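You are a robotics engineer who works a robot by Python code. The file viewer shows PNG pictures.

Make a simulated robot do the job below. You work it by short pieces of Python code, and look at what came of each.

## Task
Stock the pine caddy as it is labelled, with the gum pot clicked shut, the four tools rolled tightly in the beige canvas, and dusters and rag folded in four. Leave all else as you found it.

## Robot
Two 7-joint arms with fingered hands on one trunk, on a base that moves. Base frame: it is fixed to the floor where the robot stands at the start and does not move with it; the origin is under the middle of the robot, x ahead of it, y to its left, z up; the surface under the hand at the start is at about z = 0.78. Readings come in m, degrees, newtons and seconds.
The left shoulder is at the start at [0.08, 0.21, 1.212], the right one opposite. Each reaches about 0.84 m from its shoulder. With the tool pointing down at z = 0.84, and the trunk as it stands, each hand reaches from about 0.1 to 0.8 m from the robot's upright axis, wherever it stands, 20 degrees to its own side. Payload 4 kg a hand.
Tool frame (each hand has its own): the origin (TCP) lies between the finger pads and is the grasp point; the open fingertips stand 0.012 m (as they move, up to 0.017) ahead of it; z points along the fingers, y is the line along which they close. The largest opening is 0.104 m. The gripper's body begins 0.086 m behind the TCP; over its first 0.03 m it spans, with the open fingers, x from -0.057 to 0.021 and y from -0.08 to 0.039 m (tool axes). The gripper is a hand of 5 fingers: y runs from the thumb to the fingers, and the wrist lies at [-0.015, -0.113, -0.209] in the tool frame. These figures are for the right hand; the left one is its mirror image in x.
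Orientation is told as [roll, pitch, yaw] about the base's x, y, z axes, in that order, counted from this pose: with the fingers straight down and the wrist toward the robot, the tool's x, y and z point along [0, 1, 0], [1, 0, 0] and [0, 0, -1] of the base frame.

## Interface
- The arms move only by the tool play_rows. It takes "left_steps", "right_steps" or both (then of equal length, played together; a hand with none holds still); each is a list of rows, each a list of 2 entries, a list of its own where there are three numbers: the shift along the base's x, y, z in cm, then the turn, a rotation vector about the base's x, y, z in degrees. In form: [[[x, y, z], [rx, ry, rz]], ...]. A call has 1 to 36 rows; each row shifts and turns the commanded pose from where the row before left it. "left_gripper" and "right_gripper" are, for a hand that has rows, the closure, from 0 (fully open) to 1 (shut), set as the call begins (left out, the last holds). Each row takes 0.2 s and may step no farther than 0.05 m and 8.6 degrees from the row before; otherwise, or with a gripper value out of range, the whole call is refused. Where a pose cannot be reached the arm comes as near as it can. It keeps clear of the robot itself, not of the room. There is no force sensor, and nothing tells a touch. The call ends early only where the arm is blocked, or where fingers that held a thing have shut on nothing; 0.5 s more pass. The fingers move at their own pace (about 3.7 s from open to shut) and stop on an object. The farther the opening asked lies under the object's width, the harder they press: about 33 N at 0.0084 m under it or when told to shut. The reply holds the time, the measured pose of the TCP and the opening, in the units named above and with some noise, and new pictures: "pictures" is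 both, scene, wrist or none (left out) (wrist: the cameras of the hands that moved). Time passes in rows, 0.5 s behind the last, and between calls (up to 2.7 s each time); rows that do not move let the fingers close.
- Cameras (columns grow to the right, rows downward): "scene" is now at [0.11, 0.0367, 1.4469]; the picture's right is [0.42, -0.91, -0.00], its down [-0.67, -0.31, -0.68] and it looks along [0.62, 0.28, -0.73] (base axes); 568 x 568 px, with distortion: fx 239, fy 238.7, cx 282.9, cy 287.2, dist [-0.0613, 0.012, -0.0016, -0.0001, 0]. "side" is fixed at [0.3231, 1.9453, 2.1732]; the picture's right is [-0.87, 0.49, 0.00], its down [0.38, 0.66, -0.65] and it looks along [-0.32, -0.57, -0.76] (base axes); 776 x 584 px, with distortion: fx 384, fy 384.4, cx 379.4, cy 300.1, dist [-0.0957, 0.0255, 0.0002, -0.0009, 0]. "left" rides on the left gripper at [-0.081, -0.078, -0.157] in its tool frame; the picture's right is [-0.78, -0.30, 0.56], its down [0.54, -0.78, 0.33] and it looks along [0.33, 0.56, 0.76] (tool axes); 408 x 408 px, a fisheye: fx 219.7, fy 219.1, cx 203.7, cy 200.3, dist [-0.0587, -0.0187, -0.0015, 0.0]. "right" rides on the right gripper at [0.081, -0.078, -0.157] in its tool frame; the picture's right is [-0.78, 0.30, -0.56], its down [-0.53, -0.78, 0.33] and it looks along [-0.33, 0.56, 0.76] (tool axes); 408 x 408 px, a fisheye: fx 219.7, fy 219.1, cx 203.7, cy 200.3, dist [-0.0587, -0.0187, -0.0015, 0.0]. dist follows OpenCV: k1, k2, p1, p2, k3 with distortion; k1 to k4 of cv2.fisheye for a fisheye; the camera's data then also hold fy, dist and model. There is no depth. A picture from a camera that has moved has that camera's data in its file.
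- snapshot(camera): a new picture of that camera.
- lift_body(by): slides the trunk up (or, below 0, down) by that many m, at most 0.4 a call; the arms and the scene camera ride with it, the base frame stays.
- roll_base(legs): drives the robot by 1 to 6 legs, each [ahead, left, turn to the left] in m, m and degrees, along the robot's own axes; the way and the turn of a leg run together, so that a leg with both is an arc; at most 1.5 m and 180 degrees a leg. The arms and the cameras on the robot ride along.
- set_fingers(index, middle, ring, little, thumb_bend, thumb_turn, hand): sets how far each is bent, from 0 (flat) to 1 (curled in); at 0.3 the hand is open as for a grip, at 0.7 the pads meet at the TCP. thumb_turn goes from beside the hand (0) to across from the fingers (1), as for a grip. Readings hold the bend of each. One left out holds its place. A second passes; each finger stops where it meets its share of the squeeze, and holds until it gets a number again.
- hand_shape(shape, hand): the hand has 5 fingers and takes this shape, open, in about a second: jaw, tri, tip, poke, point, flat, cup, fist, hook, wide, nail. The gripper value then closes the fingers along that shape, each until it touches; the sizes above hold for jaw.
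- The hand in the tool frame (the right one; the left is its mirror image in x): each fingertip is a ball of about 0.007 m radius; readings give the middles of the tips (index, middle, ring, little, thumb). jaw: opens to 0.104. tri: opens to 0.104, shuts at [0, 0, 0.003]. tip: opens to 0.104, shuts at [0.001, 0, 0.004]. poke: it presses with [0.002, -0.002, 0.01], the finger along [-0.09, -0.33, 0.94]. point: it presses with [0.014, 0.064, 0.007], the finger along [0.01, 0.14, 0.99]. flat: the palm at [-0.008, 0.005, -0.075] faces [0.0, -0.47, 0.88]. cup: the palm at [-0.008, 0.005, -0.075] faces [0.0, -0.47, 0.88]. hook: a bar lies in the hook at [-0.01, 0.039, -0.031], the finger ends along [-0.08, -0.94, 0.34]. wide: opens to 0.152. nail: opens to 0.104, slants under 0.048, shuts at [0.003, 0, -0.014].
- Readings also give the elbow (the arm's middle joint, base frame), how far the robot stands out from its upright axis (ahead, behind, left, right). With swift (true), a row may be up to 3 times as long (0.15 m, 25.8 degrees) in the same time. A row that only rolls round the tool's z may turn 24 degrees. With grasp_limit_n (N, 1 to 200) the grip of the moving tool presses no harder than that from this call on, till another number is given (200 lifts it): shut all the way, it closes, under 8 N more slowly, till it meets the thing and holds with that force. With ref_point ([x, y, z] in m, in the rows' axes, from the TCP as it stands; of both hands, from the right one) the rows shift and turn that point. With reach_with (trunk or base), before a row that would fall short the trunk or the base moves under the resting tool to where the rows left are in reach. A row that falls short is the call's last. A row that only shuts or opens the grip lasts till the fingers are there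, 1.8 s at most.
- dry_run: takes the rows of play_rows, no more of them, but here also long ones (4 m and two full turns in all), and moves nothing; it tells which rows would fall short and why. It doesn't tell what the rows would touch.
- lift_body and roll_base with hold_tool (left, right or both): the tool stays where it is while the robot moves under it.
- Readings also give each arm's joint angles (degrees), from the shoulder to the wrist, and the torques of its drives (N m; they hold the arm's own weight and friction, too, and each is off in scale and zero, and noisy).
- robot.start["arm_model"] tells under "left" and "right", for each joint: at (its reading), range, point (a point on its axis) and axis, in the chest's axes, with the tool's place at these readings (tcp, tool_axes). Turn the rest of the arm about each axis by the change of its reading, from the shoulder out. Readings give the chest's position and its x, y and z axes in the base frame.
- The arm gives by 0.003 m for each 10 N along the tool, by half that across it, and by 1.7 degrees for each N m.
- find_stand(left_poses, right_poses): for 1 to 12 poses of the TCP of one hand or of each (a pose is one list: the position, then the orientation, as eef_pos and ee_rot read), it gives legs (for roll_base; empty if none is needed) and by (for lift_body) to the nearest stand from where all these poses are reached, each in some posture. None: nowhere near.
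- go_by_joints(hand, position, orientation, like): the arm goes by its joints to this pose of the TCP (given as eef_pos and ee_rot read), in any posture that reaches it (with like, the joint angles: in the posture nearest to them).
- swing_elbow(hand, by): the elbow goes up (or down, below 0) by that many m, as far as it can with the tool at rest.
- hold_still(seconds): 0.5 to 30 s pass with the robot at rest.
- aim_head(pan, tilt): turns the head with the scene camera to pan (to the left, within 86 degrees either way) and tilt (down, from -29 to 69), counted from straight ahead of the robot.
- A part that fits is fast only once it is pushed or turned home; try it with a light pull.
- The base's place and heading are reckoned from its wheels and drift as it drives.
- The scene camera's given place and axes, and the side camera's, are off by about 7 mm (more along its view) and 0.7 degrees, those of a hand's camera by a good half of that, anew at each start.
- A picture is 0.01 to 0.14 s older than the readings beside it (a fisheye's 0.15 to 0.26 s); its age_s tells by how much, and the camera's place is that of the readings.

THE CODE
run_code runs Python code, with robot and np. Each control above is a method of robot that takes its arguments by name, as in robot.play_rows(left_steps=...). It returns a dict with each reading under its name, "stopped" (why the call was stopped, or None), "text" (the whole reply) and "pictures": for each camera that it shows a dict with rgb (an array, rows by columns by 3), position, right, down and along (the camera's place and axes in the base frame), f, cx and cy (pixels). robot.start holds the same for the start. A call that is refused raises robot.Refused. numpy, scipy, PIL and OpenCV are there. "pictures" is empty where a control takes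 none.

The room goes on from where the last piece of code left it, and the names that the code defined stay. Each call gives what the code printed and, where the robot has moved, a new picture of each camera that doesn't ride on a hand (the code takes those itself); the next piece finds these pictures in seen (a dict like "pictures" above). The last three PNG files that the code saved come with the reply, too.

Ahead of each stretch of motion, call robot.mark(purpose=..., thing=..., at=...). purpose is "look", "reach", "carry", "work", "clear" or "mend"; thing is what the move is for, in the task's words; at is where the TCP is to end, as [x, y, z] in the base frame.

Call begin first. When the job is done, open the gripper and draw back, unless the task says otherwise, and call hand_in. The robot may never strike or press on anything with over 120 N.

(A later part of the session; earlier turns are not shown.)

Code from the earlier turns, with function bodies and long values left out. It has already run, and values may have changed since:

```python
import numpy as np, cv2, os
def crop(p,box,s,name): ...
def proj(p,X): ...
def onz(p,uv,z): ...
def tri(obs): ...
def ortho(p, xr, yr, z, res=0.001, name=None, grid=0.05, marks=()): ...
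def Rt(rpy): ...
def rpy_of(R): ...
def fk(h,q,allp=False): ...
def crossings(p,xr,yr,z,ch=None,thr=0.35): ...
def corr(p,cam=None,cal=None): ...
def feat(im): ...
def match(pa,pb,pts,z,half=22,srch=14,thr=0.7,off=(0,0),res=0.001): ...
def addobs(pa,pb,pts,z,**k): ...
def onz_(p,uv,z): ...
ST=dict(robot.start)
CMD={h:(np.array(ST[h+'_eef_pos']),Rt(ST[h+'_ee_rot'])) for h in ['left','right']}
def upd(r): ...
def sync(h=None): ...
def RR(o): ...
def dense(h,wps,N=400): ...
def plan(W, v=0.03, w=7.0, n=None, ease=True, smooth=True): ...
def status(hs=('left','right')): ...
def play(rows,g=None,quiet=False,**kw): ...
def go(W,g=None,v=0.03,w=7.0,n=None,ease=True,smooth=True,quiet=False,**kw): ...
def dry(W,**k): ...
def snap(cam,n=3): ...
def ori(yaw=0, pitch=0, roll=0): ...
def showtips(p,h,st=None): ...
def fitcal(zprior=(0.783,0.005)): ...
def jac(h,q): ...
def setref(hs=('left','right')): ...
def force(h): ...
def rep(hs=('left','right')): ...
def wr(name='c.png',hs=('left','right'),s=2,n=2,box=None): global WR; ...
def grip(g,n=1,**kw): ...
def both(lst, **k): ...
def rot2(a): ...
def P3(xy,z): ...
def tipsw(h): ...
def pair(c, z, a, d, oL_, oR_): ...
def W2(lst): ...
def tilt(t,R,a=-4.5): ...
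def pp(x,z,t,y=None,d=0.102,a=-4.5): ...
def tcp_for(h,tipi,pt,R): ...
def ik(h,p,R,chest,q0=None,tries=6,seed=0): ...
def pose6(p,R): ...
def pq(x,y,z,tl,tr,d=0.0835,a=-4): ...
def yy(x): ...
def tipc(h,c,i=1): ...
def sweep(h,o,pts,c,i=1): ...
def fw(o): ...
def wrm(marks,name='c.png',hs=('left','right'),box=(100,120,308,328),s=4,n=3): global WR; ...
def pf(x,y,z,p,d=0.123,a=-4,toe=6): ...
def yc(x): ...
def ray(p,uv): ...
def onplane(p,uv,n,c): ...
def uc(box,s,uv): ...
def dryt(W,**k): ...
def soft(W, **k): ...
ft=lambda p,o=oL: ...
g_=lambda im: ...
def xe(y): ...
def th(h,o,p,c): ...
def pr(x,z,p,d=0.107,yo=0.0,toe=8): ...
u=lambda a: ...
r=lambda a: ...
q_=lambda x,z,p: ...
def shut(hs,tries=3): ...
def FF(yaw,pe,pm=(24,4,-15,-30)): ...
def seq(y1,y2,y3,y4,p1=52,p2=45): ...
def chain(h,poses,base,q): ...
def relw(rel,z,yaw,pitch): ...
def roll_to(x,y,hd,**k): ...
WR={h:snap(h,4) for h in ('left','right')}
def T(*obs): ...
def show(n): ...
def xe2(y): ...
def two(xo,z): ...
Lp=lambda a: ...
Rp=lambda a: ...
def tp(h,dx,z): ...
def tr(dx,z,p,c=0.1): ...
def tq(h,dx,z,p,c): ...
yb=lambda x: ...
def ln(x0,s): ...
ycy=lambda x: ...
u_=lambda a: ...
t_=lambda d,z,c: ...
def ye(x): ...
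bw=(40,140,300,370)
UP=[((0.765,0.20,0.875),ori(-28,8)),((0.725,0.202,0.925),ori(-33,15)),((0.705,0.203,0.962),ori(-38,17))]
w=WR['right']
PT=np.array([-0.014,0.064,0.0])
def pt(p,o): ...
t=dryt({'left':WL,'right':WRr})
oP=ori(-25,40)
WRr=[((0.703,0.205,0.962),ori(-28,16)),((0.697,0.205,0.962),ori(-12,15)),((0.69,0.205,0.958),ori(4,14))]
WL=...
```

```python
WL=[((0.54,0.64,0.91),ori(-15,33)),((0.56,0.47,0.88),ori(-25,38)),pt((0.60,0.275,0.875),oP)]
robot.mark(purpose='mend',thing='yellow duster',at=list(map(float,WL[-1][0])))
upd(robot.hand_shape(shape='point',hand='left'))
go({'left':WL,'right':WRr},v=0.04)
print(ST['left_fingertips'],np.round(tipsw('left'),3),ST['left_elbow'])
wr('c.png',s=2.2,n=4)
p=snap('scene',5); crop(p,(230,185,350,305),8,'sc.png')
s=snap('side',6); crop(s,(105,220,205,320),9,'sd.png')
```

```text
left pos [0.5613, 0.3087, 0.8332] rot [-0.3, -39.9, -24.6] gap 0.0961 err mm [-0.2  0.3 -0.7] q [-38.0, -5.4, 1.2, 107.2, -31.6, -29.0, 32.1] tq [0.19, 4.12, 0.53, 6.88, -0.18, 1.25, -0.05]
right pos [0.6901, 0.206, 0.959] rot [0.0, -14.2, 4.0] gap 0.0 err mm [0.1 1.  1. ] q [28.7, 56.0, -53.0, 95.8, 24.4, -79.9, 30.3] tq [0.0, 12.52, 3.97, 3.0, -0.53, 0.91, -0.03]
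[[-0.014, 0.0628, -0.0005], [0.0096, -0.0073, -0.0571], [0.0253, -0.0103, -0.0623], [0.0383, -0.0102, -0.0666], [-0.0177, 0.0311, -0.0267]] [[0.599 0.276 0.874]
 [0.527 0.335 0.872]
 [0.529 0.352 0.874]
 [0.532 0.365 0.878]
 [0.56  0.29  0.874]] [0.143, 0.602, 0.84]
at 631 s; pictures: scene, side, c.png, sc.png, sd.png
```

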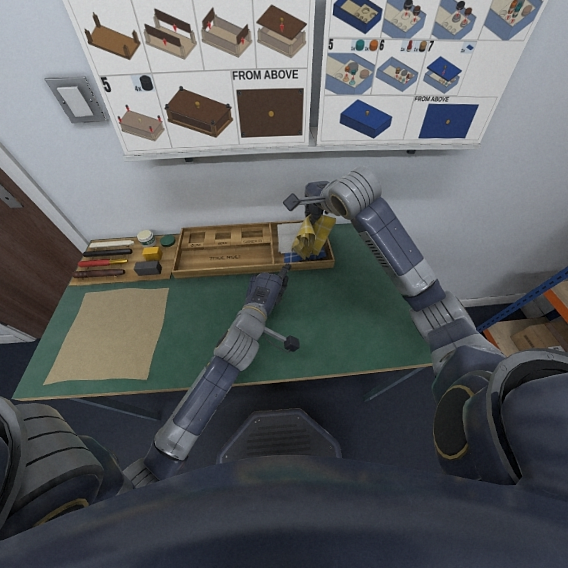

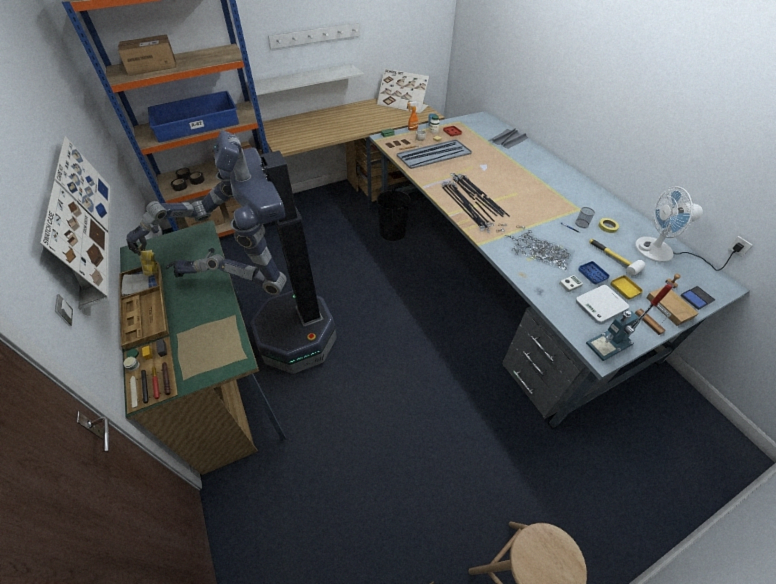

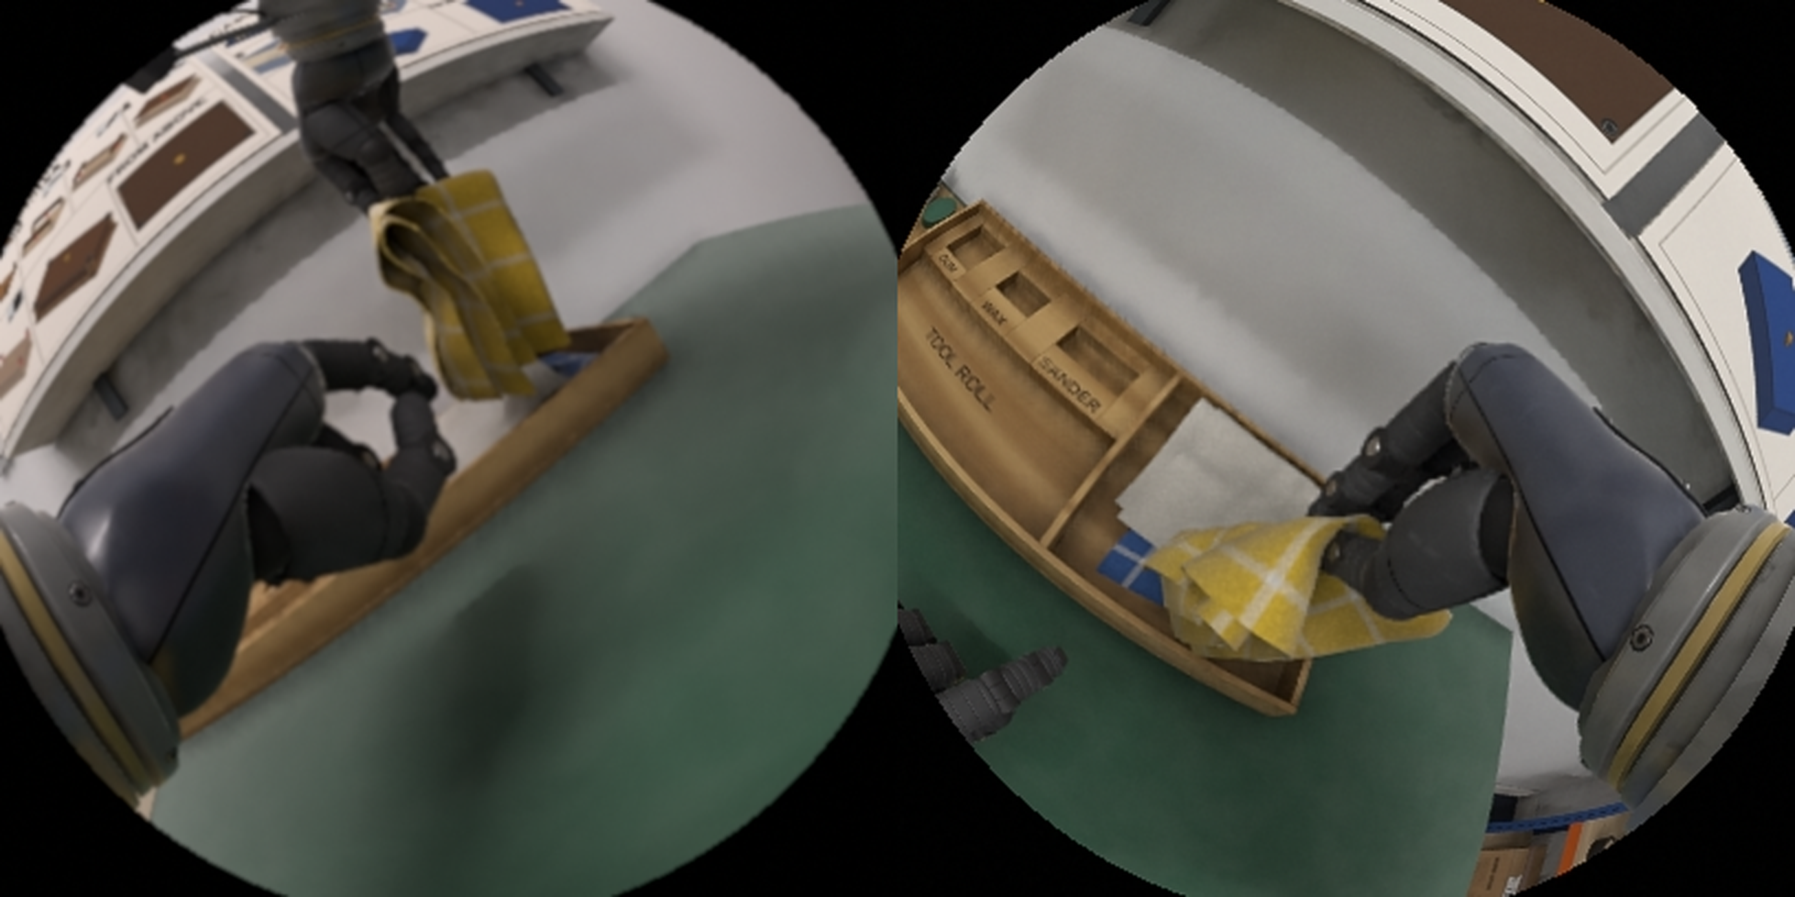

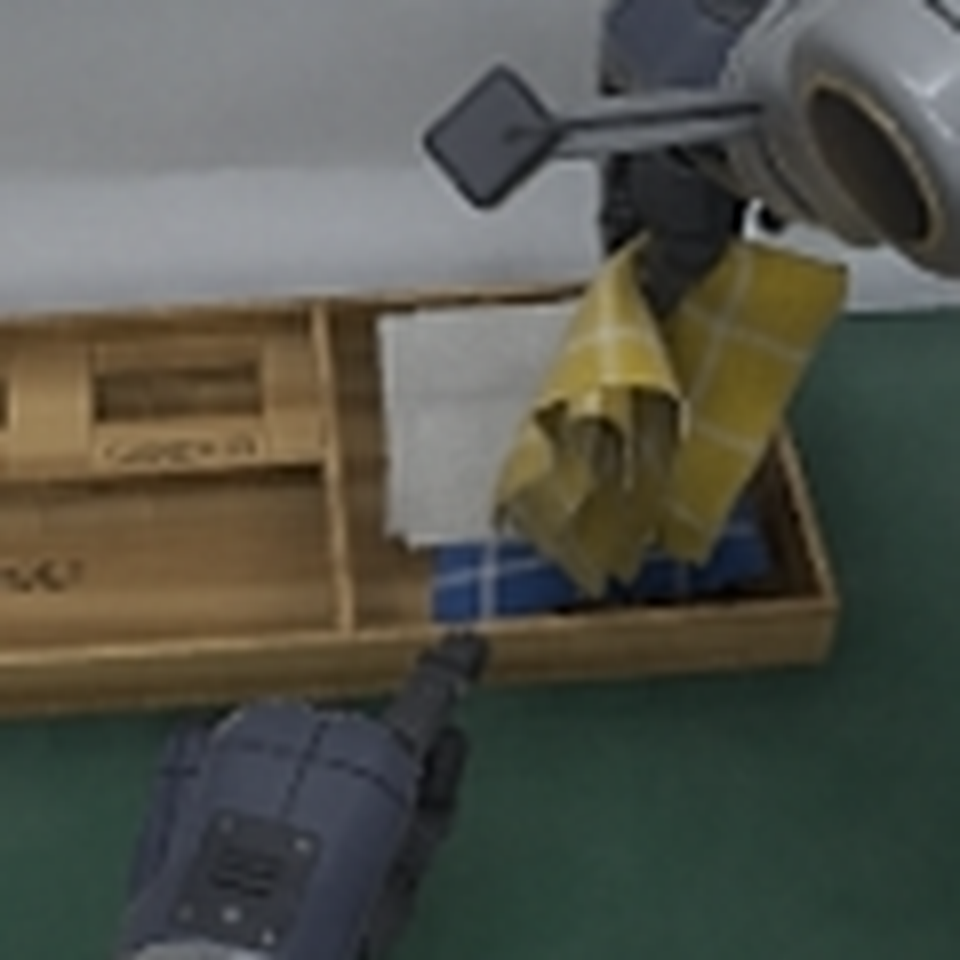

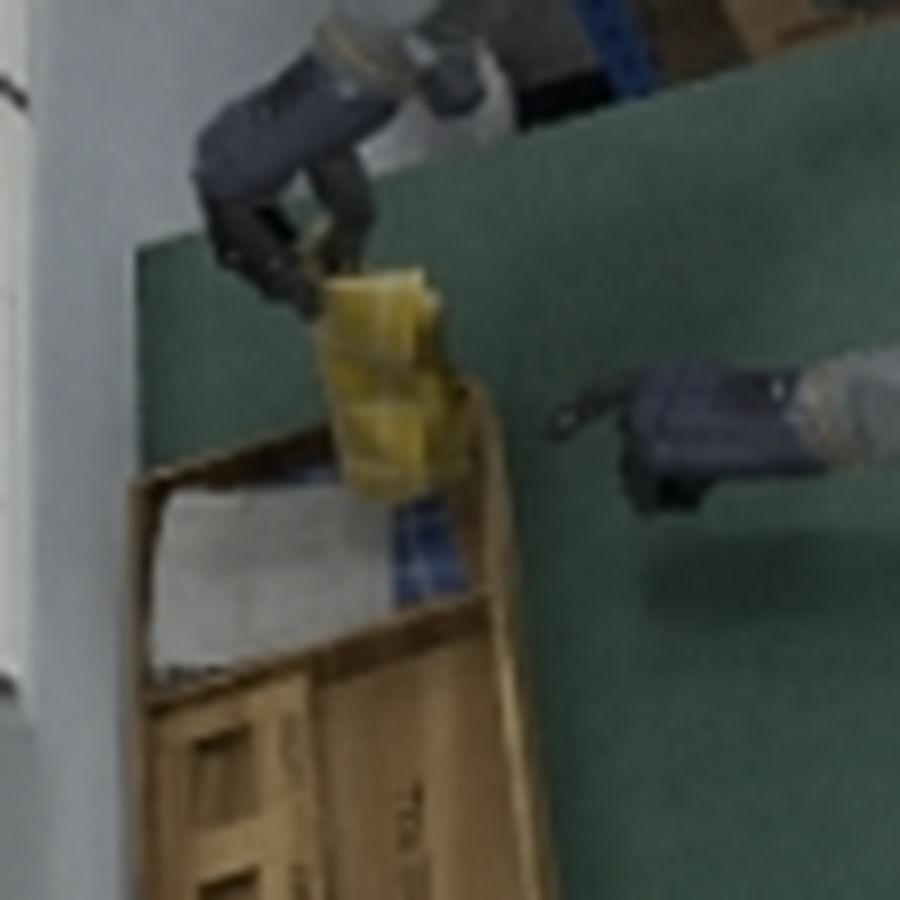

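```python
l=snap('left',6); bl=(150,60,280,200); crop(l,bl,7,'l.png')
w=WR['right']; bw=(100,215,270,320); crop(w,bw,6,'c.png')
bp=(230,185,350,305)
```

```text
at 631 s; pictures: l.png, c.png
```

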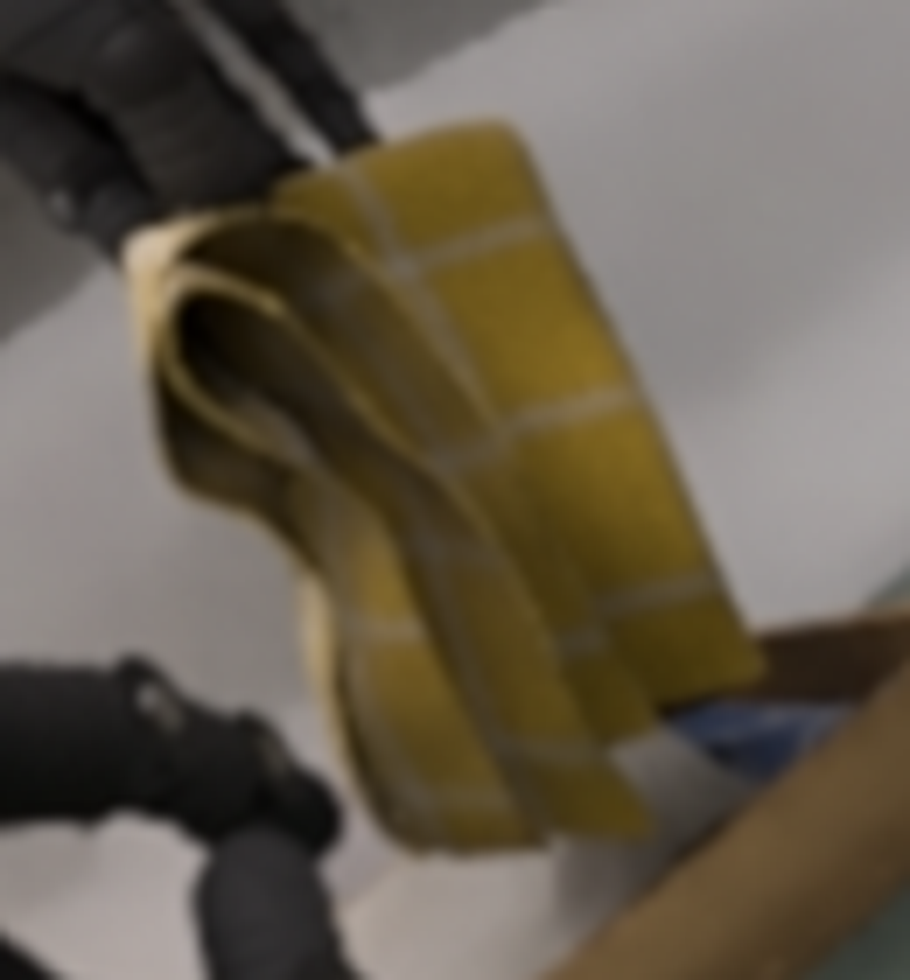

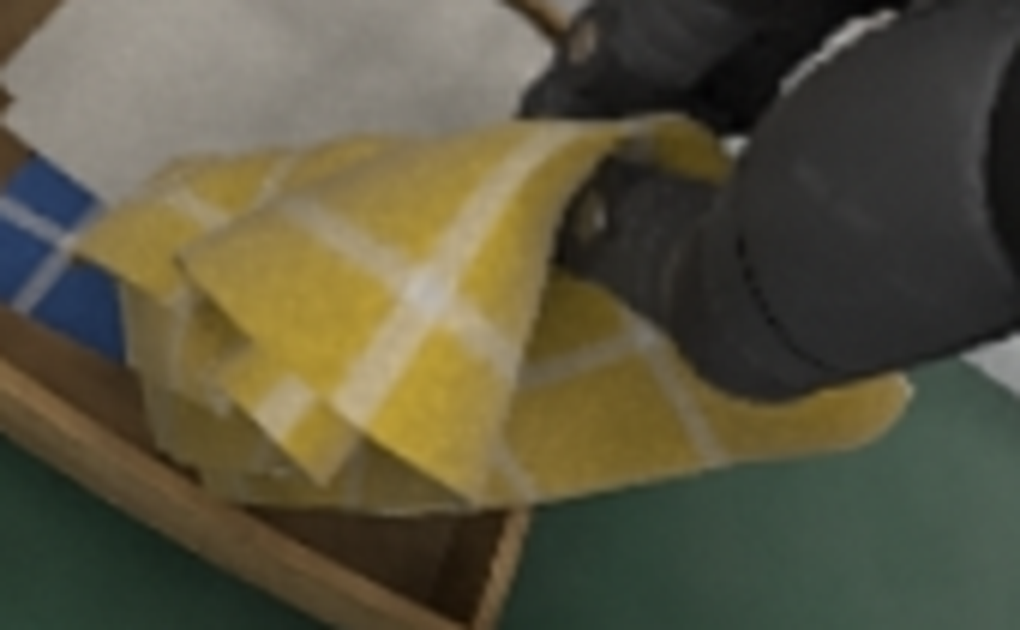

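```python
A_=lambda a:(l,uc(bl,7,a)); B_=lambda a:(p,uc(bp,8,a)); C_=lambda a:(w,uc(bw,6,a))
for nm,obs in {'inner layer low corner':[A_((655,715)),B_((632,582))],'2nd layer low corner':[A_((650,835)),B_((595,592))],'right low corner':[A_((765,690)),B_((700,565))],'right top':[A_((510,122)),B_((845,268)),C_((905,380))],'outer crease end':[A_((330,235)),B_((680,398)),C_((470,500))],'alt':[A_((650,835)),B_((632,582))],'alt2':[A_((550,845)),B_((595,592))],'3rd':[A_((415,852)),B_((500,530))]}.items():
    print(nm,tri(obs))
```

```text
inner layer low corner (array([0.652 , 0.2076, 0.8416]), [array([-0.4,  0.2]), array([0.2, 0. ])])
2nd layer low corner (array([0.6675, 0.2173, 0.8203]), [array([-0.1,  0.1]), array([0.1, 0. ])])
right low corner (array([0.6707, 0.1766, 0.8267]), [array([ 0.2, -0.1]), array([-0.1, -0. ])])
right top (array([0.681 , 0.1386, 0.9567]), [array([-1. ,  0.5]), array([0.7, 0. ]), array([-0.6,  0.2])])
outer crease end (array([0.6336, 0.2057, 0.9473]), [array([-0.3, -0.6]), array([0.2, 0.6]), array([-0.1, -1.8])])
alt (array([0.6749, 0.2079, 0.8177]), [array([ 3.7, -2.7]), array([-2.1, -0.3])])
alt2 (array([0.657 , 0.2288, 0.8341]), [array([ 4.8, -3.9]), array([-2.7, -0.1])])
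3rd (array([0.6813, 0.2536, 0.845 ]), [array([ 0.2, -0.1]), array([-0.1,  0. ])])
at 631 s; pictures: none, as the robot has not moved
```

```python
PT=np.array([-0.014,0.063,0.0])
oP=ori(-22,40)
SP=[pt((0.615,0.20,0.882),oP),pt((0.657,0.186,0.885),oP),pt((0.657,0.21,0.885),oP),pt((0.666,0.232,0.885),oP),pt((0.683,0.248,0.885),oP)]
LYR=[((0.692,0.208,0.93),ori(2,13)),((0.714,0.209,0.903),ori(0,8)),((0.75,0.209,0.872),ori(-2,3)),((0.785,0.208,0.846),ori(-4,1))]
LYL=[pt((0.684,0.252,0.862),ori(-22,38)),pt((0.697,0.258,0.848),ori(-24,33)),pt((0.722,0.263,0.838),ori(-27,27)),pt((0.745,0.266,0.834),ori(-30,24))]
t=dryt({'left':SP+LYL,'right':[CMD['right']]*5+LYR}); print(t)
t=dryt({'left':SP}); print(t)
if t.startswith('every'):
    go({'left':SP},v=0.014)
    l=snap('left',4); crop(l,(120,60,300,240),5,'l.png')
    wr('c.png',('right',),4,3,box=(40,140,300,370))
    p=snap('scene',5); crop(p,(250,185,350,285),9,'sc.png')
```

```text
every row is in reach
every row is in reach
left pos [0.643, 0.2803, 0.8443] rot [-0.1, -39.9, -22.1] gap 0.0961 err mm [-0.5  1.2 -0.2] q [-31.2, 11.3, -2.2, 93.1, -28.0, -31.0, 28.3] tq [-0.68, 8.38, 0.28, 6.38, -0.29, 1.23, 0.04]
at 635 s; pictures: scene, side, l.png, c.png, sc.png
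```

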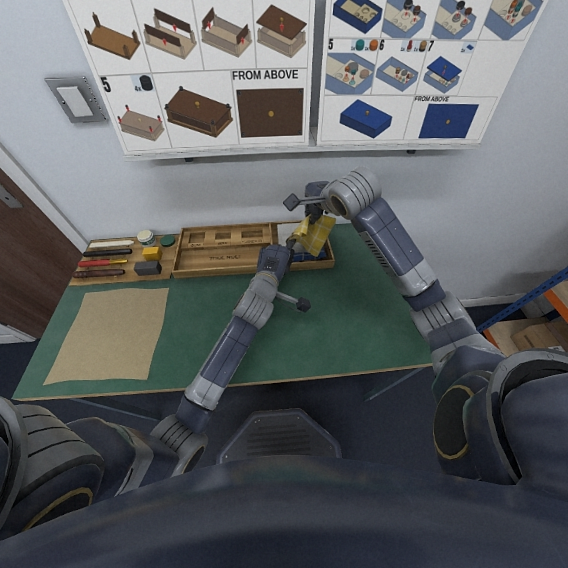

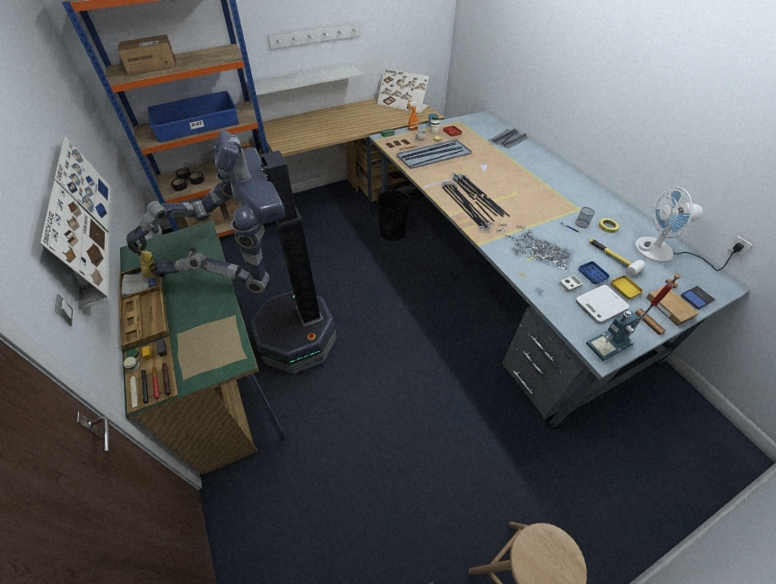

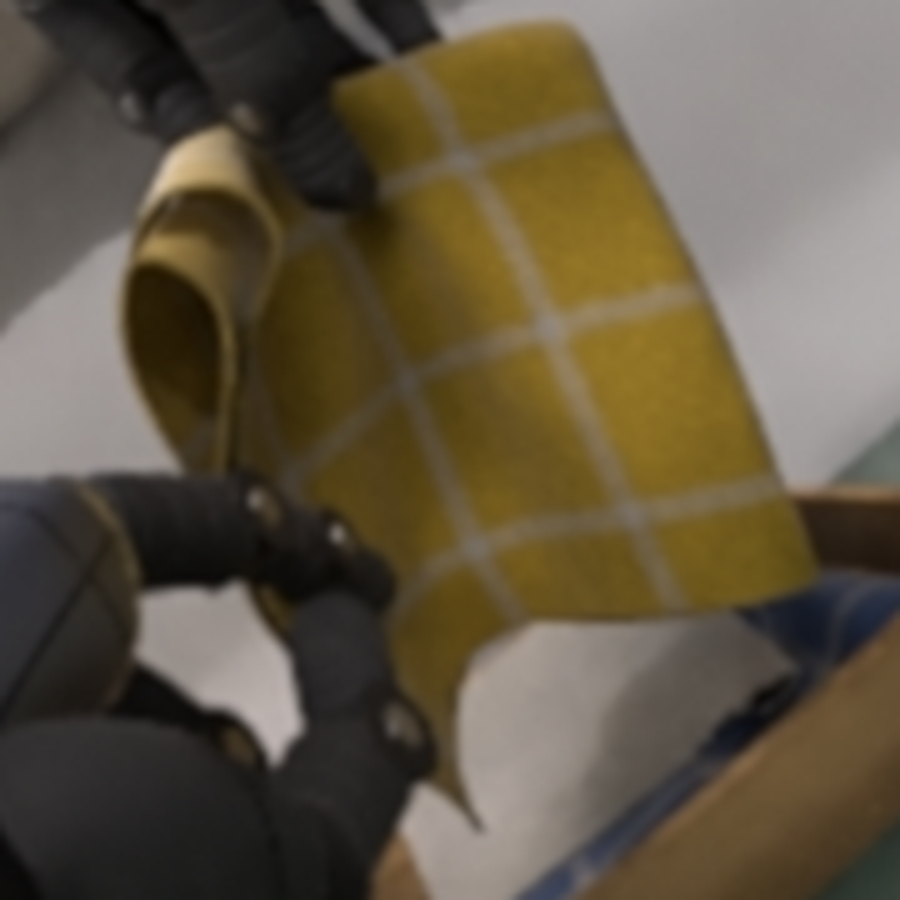

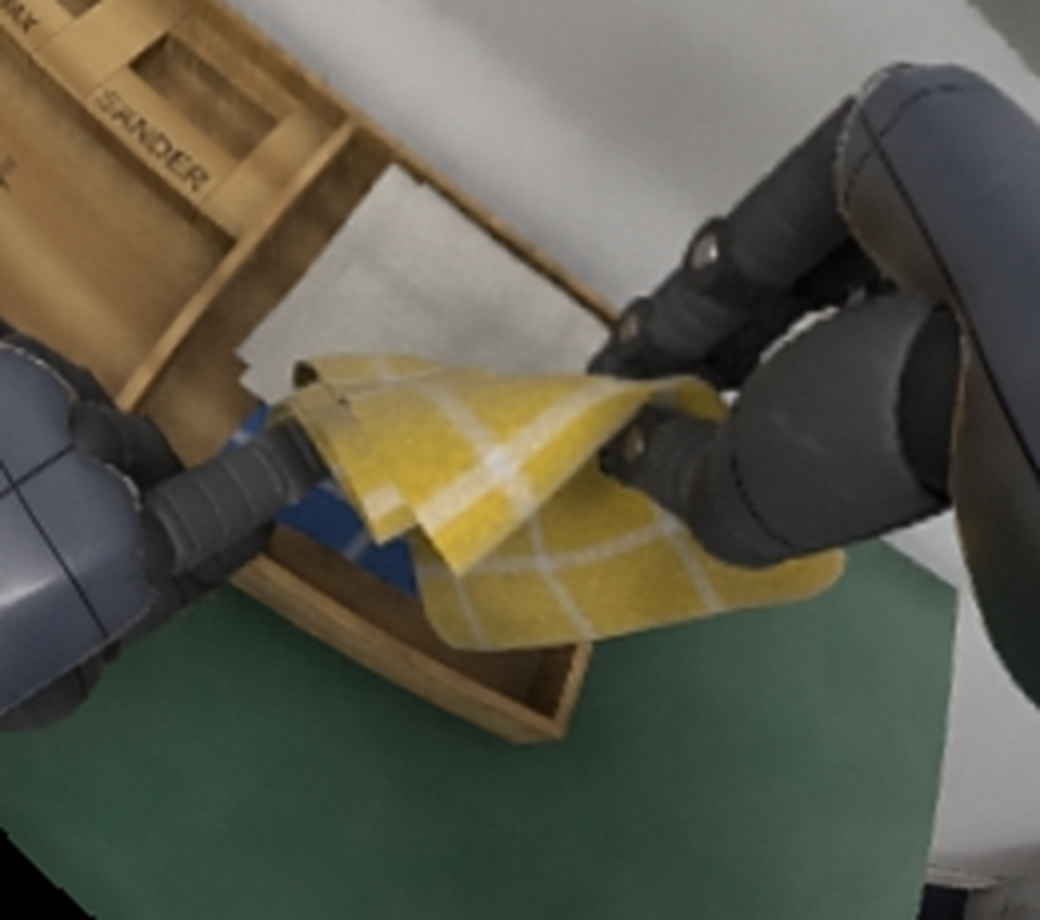

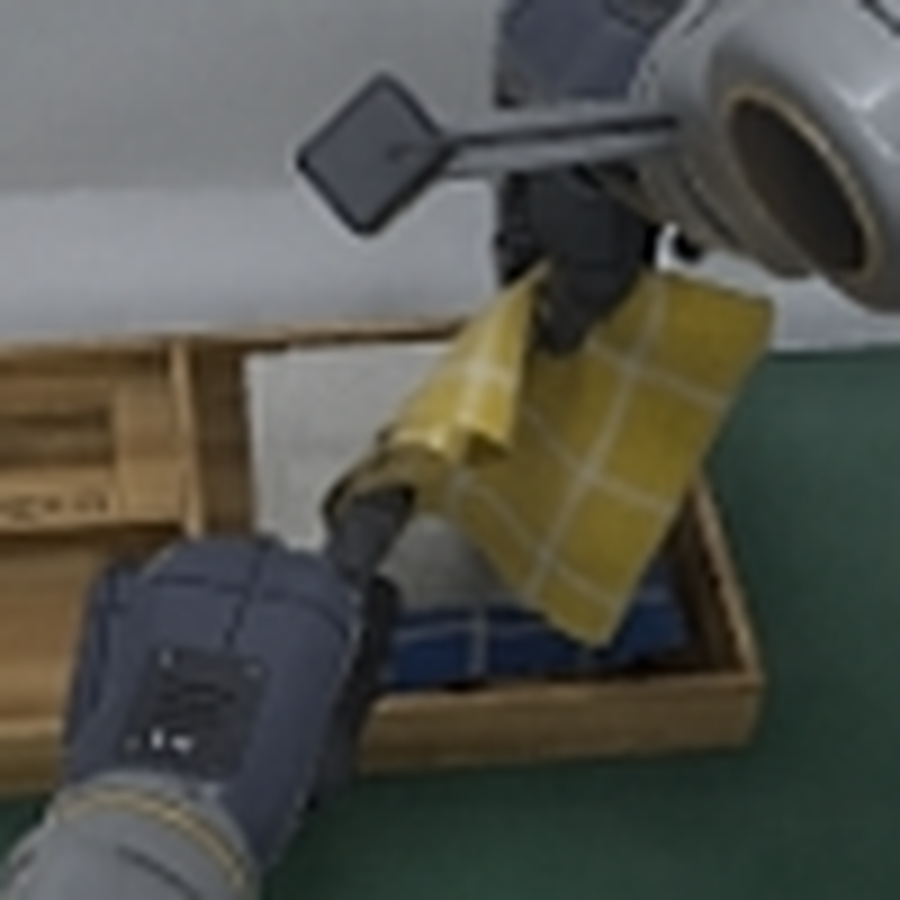

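```python
LYR=[((0.680,0.208,0.932),ori(2,13)),((0.706,0.208,0.903),ori(0,8)),((0.745,0.207,0.873),ori(-2,3)),((0.778,0.206,0.85),ori(-4,1))]
LYL=[pt((0.671,0.254,0.862),ori(-22,38)),pt((0.690,0.258,0.850),ori(-24,33)),pt((0.722,0.260,0.841),ori(-27,27)),pt((0.752,0.262,0.837),ori(-30,24))]
t=dryt({'left':LYL,'right':LYR}); print(t)
if t.startswith('every'):
    robot.mark(purpose='carry',thing='yellow duster',at=[0.778,0.206,0.85])
    go({'left':LYL,'right':LYR},v=0.014)
    l=snap('left',4); crop(l,(120,80,300,260),5,'l.png')
    wr('c.png',('right',),4,3,box=(40,140,300,370))
    p=snap('scene',5); crop(p,(250,185,350,285),9,'sc.png')
```

```text
every row is in reach
left pos [0.709, 0.3039, 0.8111] rot [0.1, -24.1, -30.1] gap 0.0961 err mm [-0.2  1.  -0.3] q [-18.4, 27.0, -2.4, 78.0, 8.6, -44.1, -8.4] tq [0.2, 11.49, 0.34, 6.54, 0.24, 1.3, -0.04]
right pos [0.7784, 0.2069, 0.8503] rot [-0.2, -0.9, -3.9] gap 0.0 err mm [0.4 0.9 0.3] q [13.4, 62.5, -52.4, 56.5, 26.5, -68.2, 31.4] tq [0.39, 15.16, 2.92, 4.08, -0.51, 0.82, -0.12]
at 638 s; pictures: scene, side, l.png, c.png, sc.png
```

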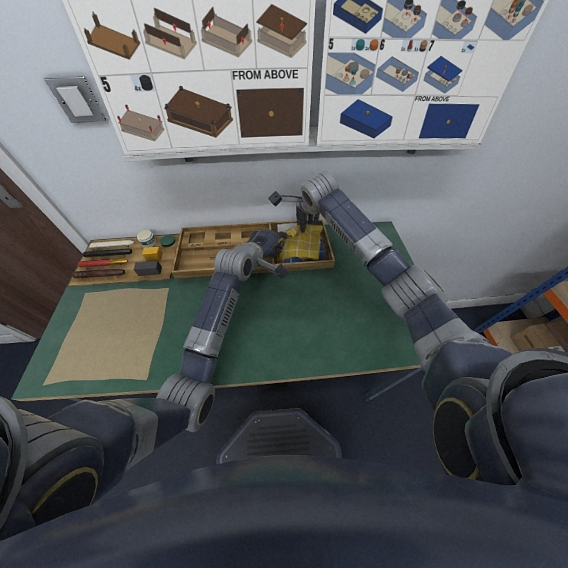

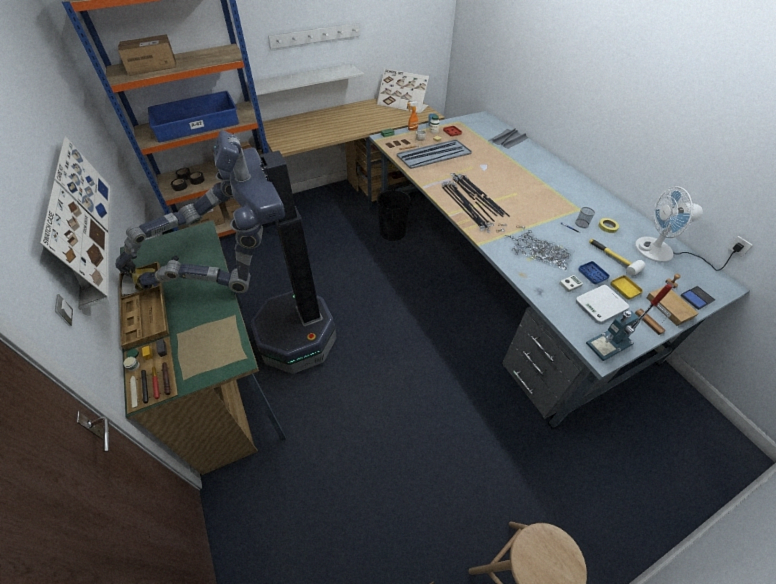

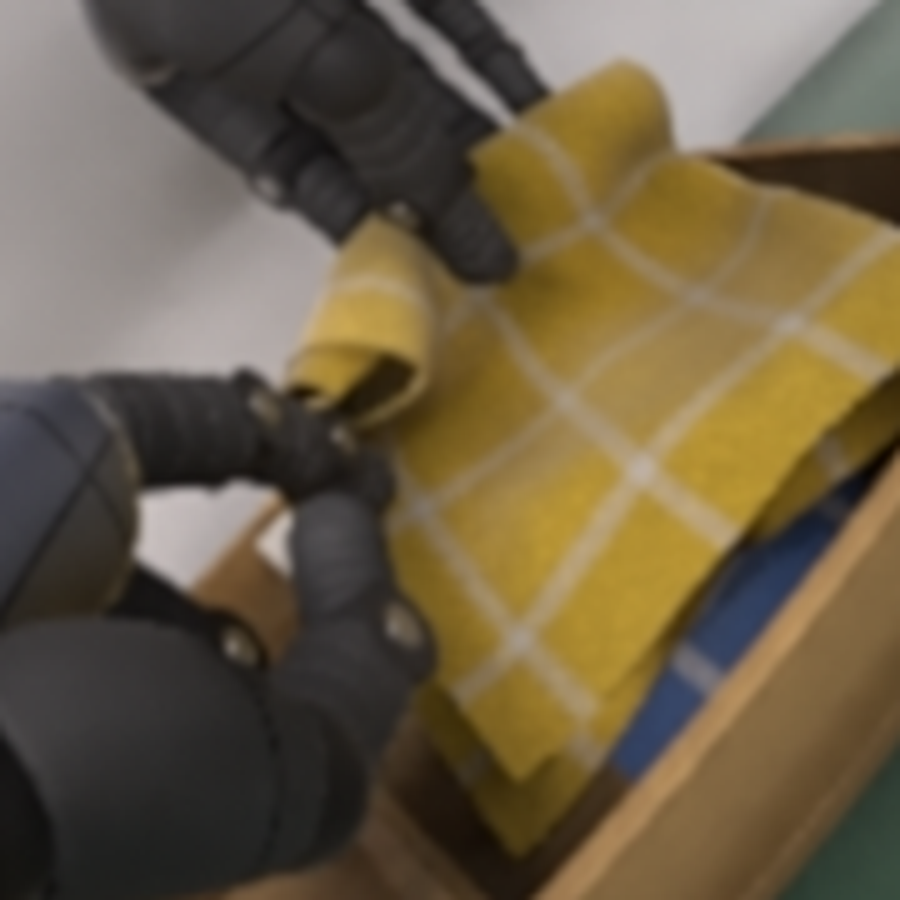

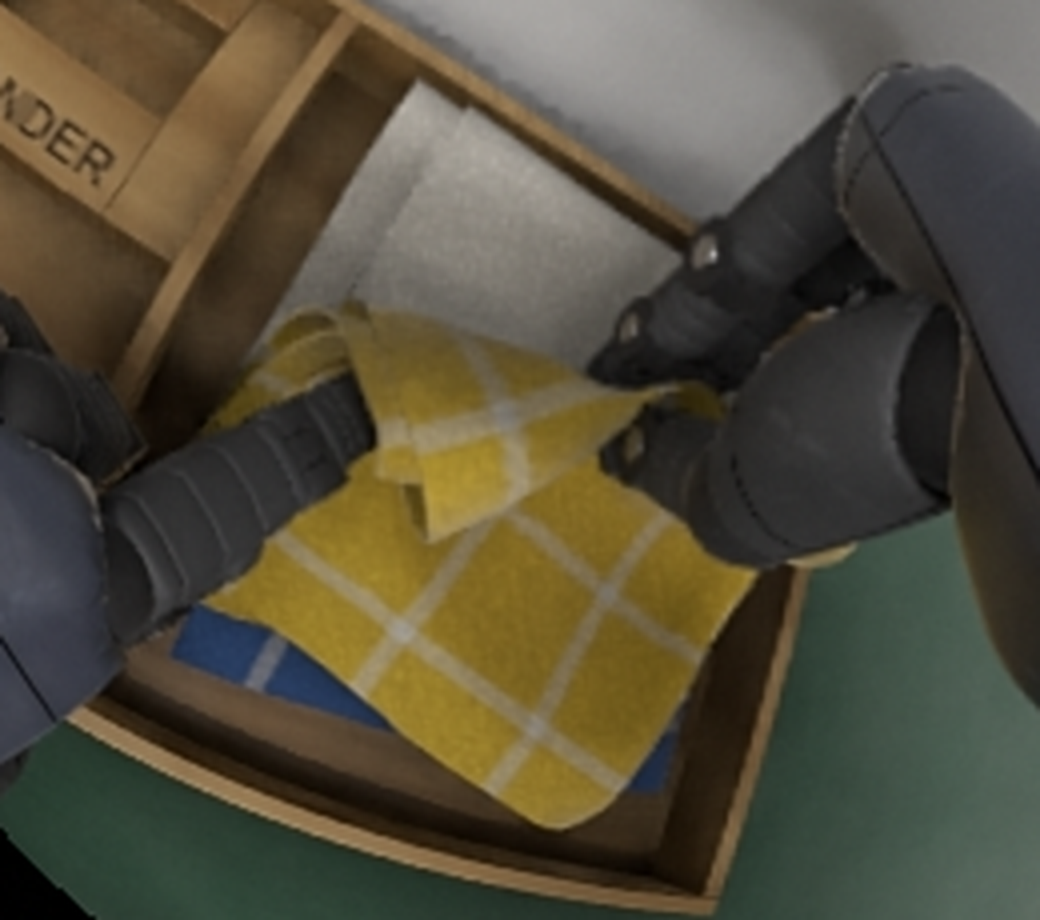

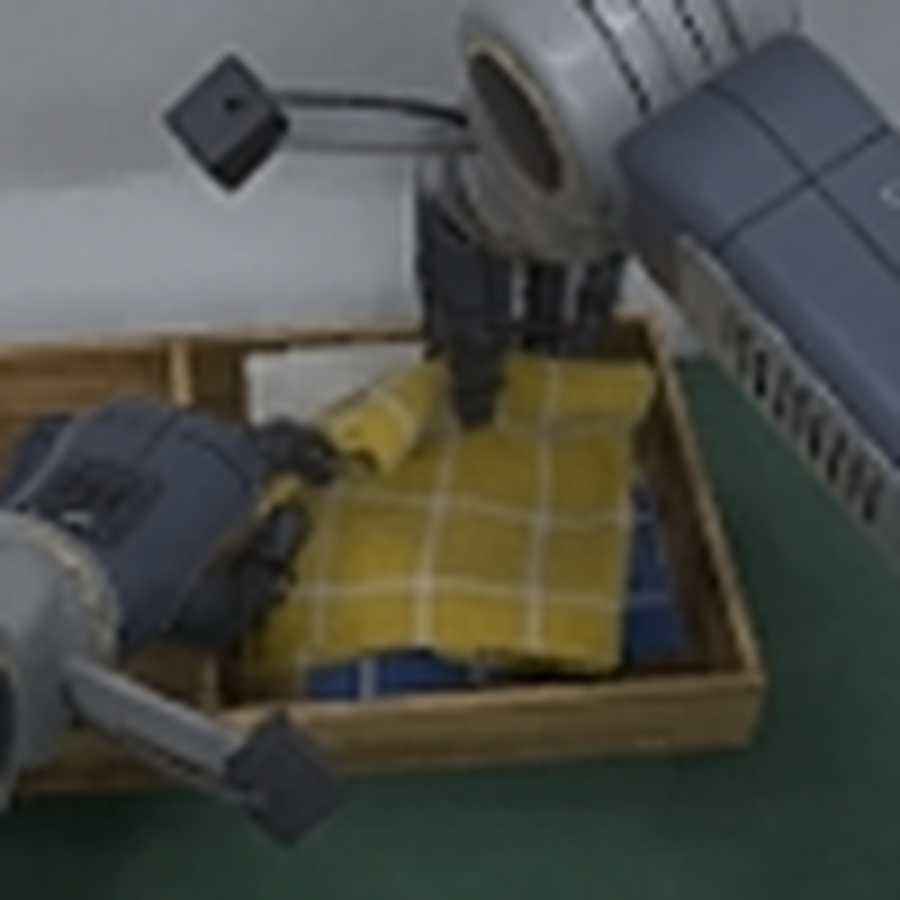

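```python
UL=[pt((0.768,0.256,0.846),ori(-36,30)),pt((0.795,0.262,0.847),ori(-42,35)),pt((0.820,0.278,0.845),ori(-46,37))]
UR=[((0.781,0.206,0.849),ori(-3,1)),((0.784,0.206,0.848),ori(0,2)),((0.787,0.206,0.847),ori(2,4))]
t=dryt({'left':UL,'right':UR}); print(t)
if t.startswith('every'):
    robot.mark(purpose='work',thing='yellow duster',at=list(map(float,UL[-1][0])))
    go({'left':UL,'right':UR},v=0.012)
    l=snap('left',4); crop(l,(120,80,300,260),5,'l.png')
    wr('c.png',('right',),4,3,box=(40,140,300,370))
    p=snap('scene',5); crop(p,(250,185,350,285),9,'sc.png')
```

```text
every row is in reach
left pos [0.7951, 0.3251, 0.8065] rot [-0.1, -36.9, -45.8] gap 0.0961 err mm [-0.   1.2 -0.6] q [-3.3, 40.3, -6.8, 48.3, 69.3, -36.7, -70.4] tq [-0.42, 13.56, 0.95, 7.08, 0.64, 0.55, 0.05]
right pos [0.7876, 0.2069, 0.8475] rot [-0.1, -4.0, 1.9] gap 0.0 err mm [0.6 0.9 0.5] q [14.9, 61.2, -52.2, 56.6, 28.4, -62.5, 24.6] tq [0.03, 15.01, 3.3, 4.15, -0.26, 0.91, -0.13]
at 640 s; pictures: scene, side, l.png, c.png, sc.png
```

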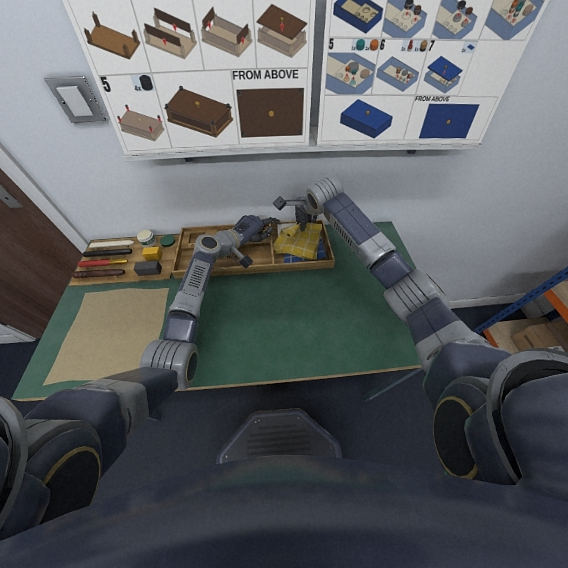

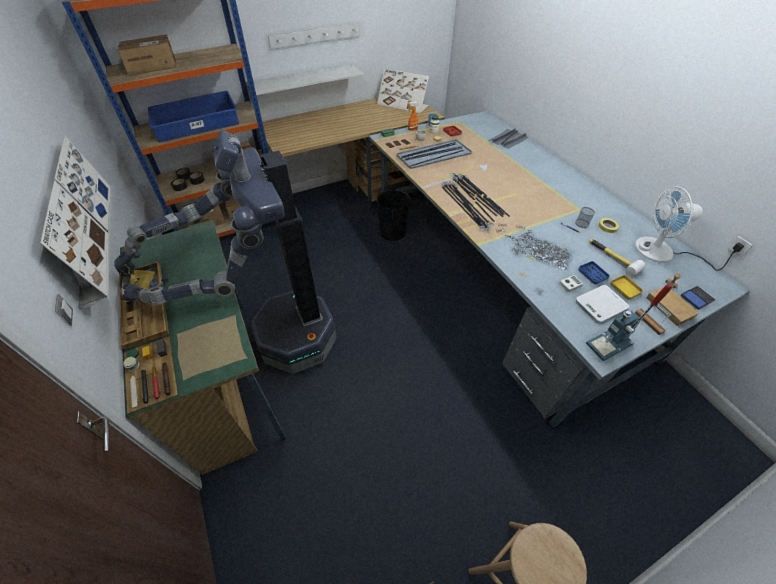

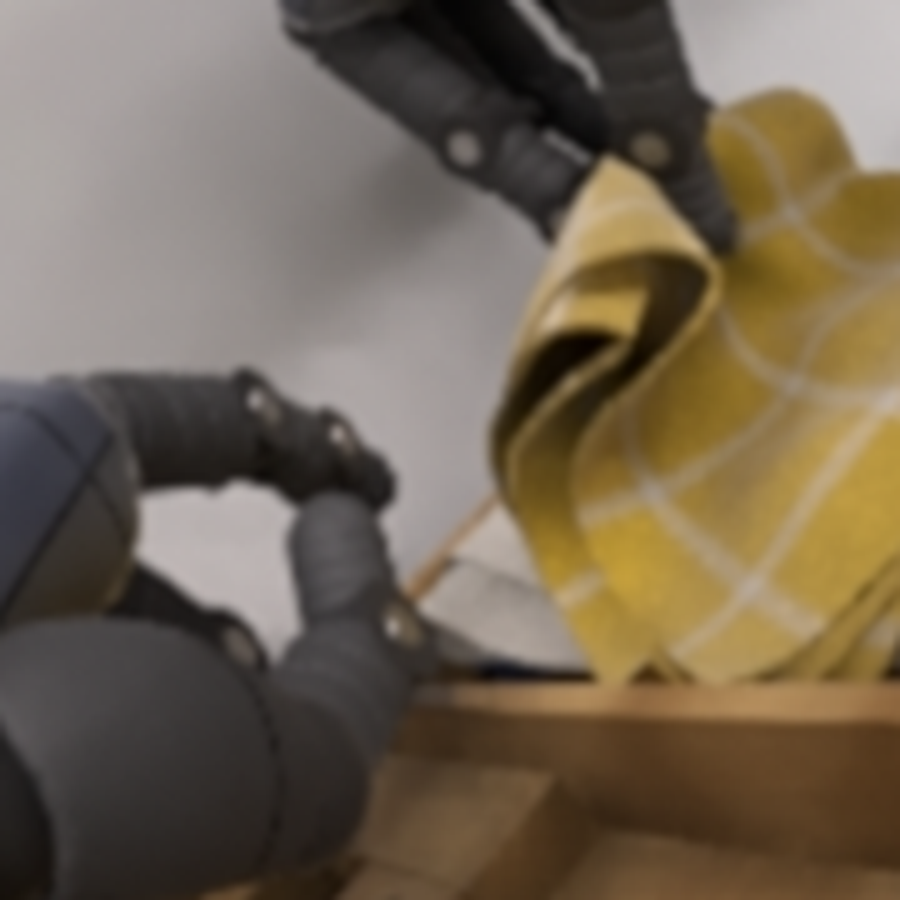

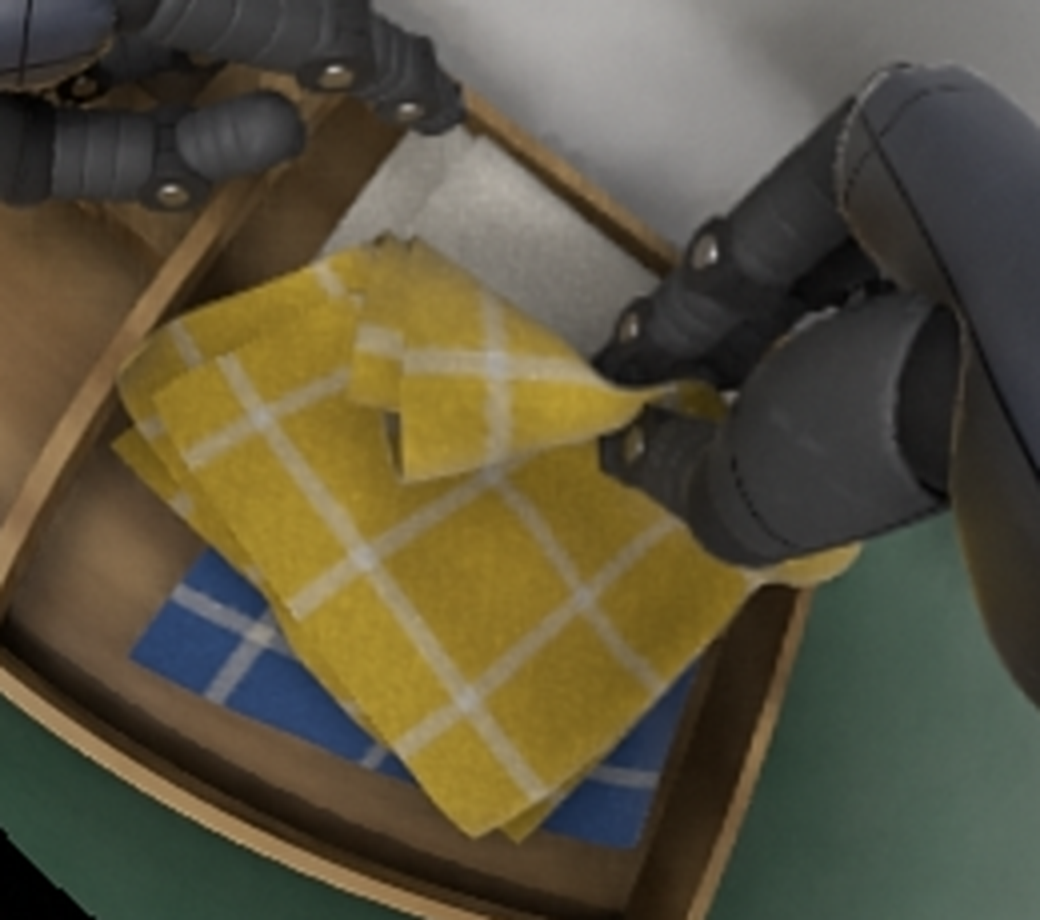

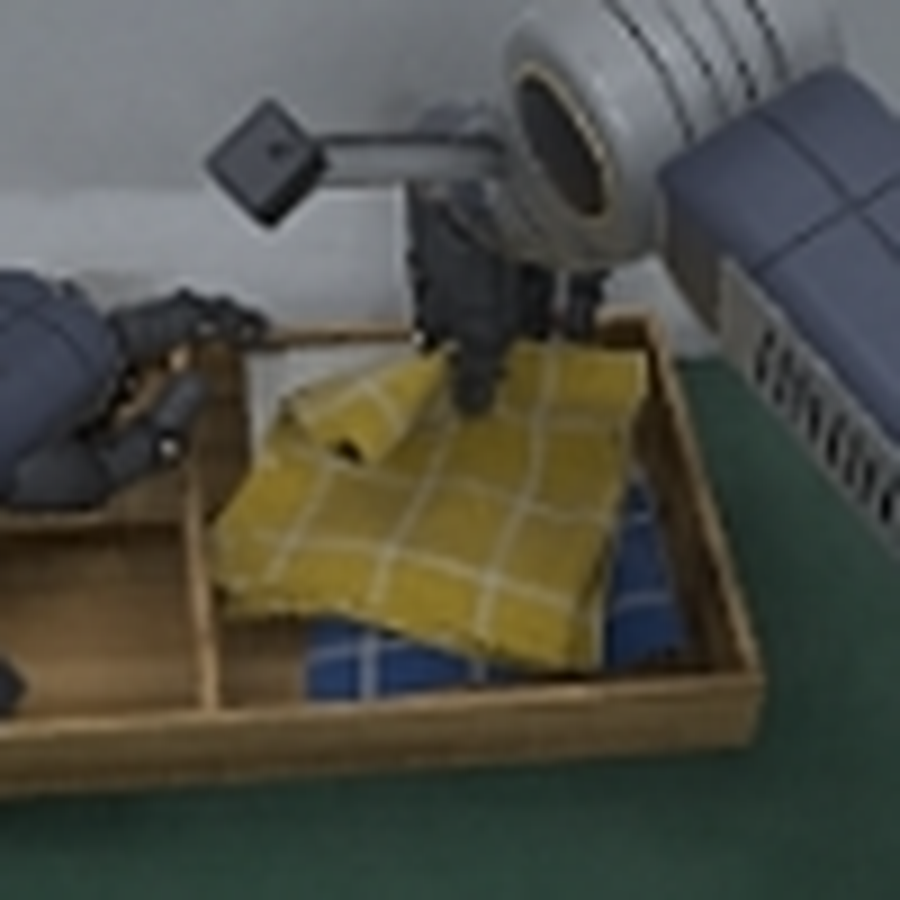

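```python
WL=[pt((0.80,0.305,0.868),ori(-44,37)),pt((0.745,0.30,0.872),ori(-36,36))]
WRr=[((0.786,0.214,0.847),ori(3,4)),((0.784,0.223,0.846),ori(4,4))]
W2r=[((0.797,0.223,0.846),ori(2,13)),((0.803,0.223,0.861),ori(2,20)),((0.79,0.21,0.893),ori(4,20)),((0.76,0.17,0.915),ori(10,20))]
t=dryt({'left':WL+[WL[-1]]*4,'right':WRr+W2r}); print(t)
if t.startswith('every'):
    go({'left':WL,'right':WRr},v=0.018,quiet=True)
    robot.mark(purpose='clear',thing='yellow duster',at=[0.76,0.17,0.915])
    try: grip({'right':0.78})
    except RuntimeError: pass
    go({'right':W2r},v=0.018)
    l=snap('left',4); crop(l,(140,100,340,300),4.5,'l.png')
    wr('c.png',('right',),4,3,box=(40,140,300,370))
    p=snap('scene',5); crop(p,(250,185,350,285),9,'sc.png')
```

```text
every row is in reach
right pos [0.7601, 0.171, 0.9157] rot [0.1, -20.2, 10.0] gap 0.0234 err mm [0.1 1.  0.7] q [32.4, 54.1, -54.5, 80.3, 30.9, -55.6, 15.8] tq [-0.55, 13.23, 4.24, 3.69, -0.32, 1.0, 0.01]
at 646 s; pictures: scene, side, l.png, c.png, sc.png
```

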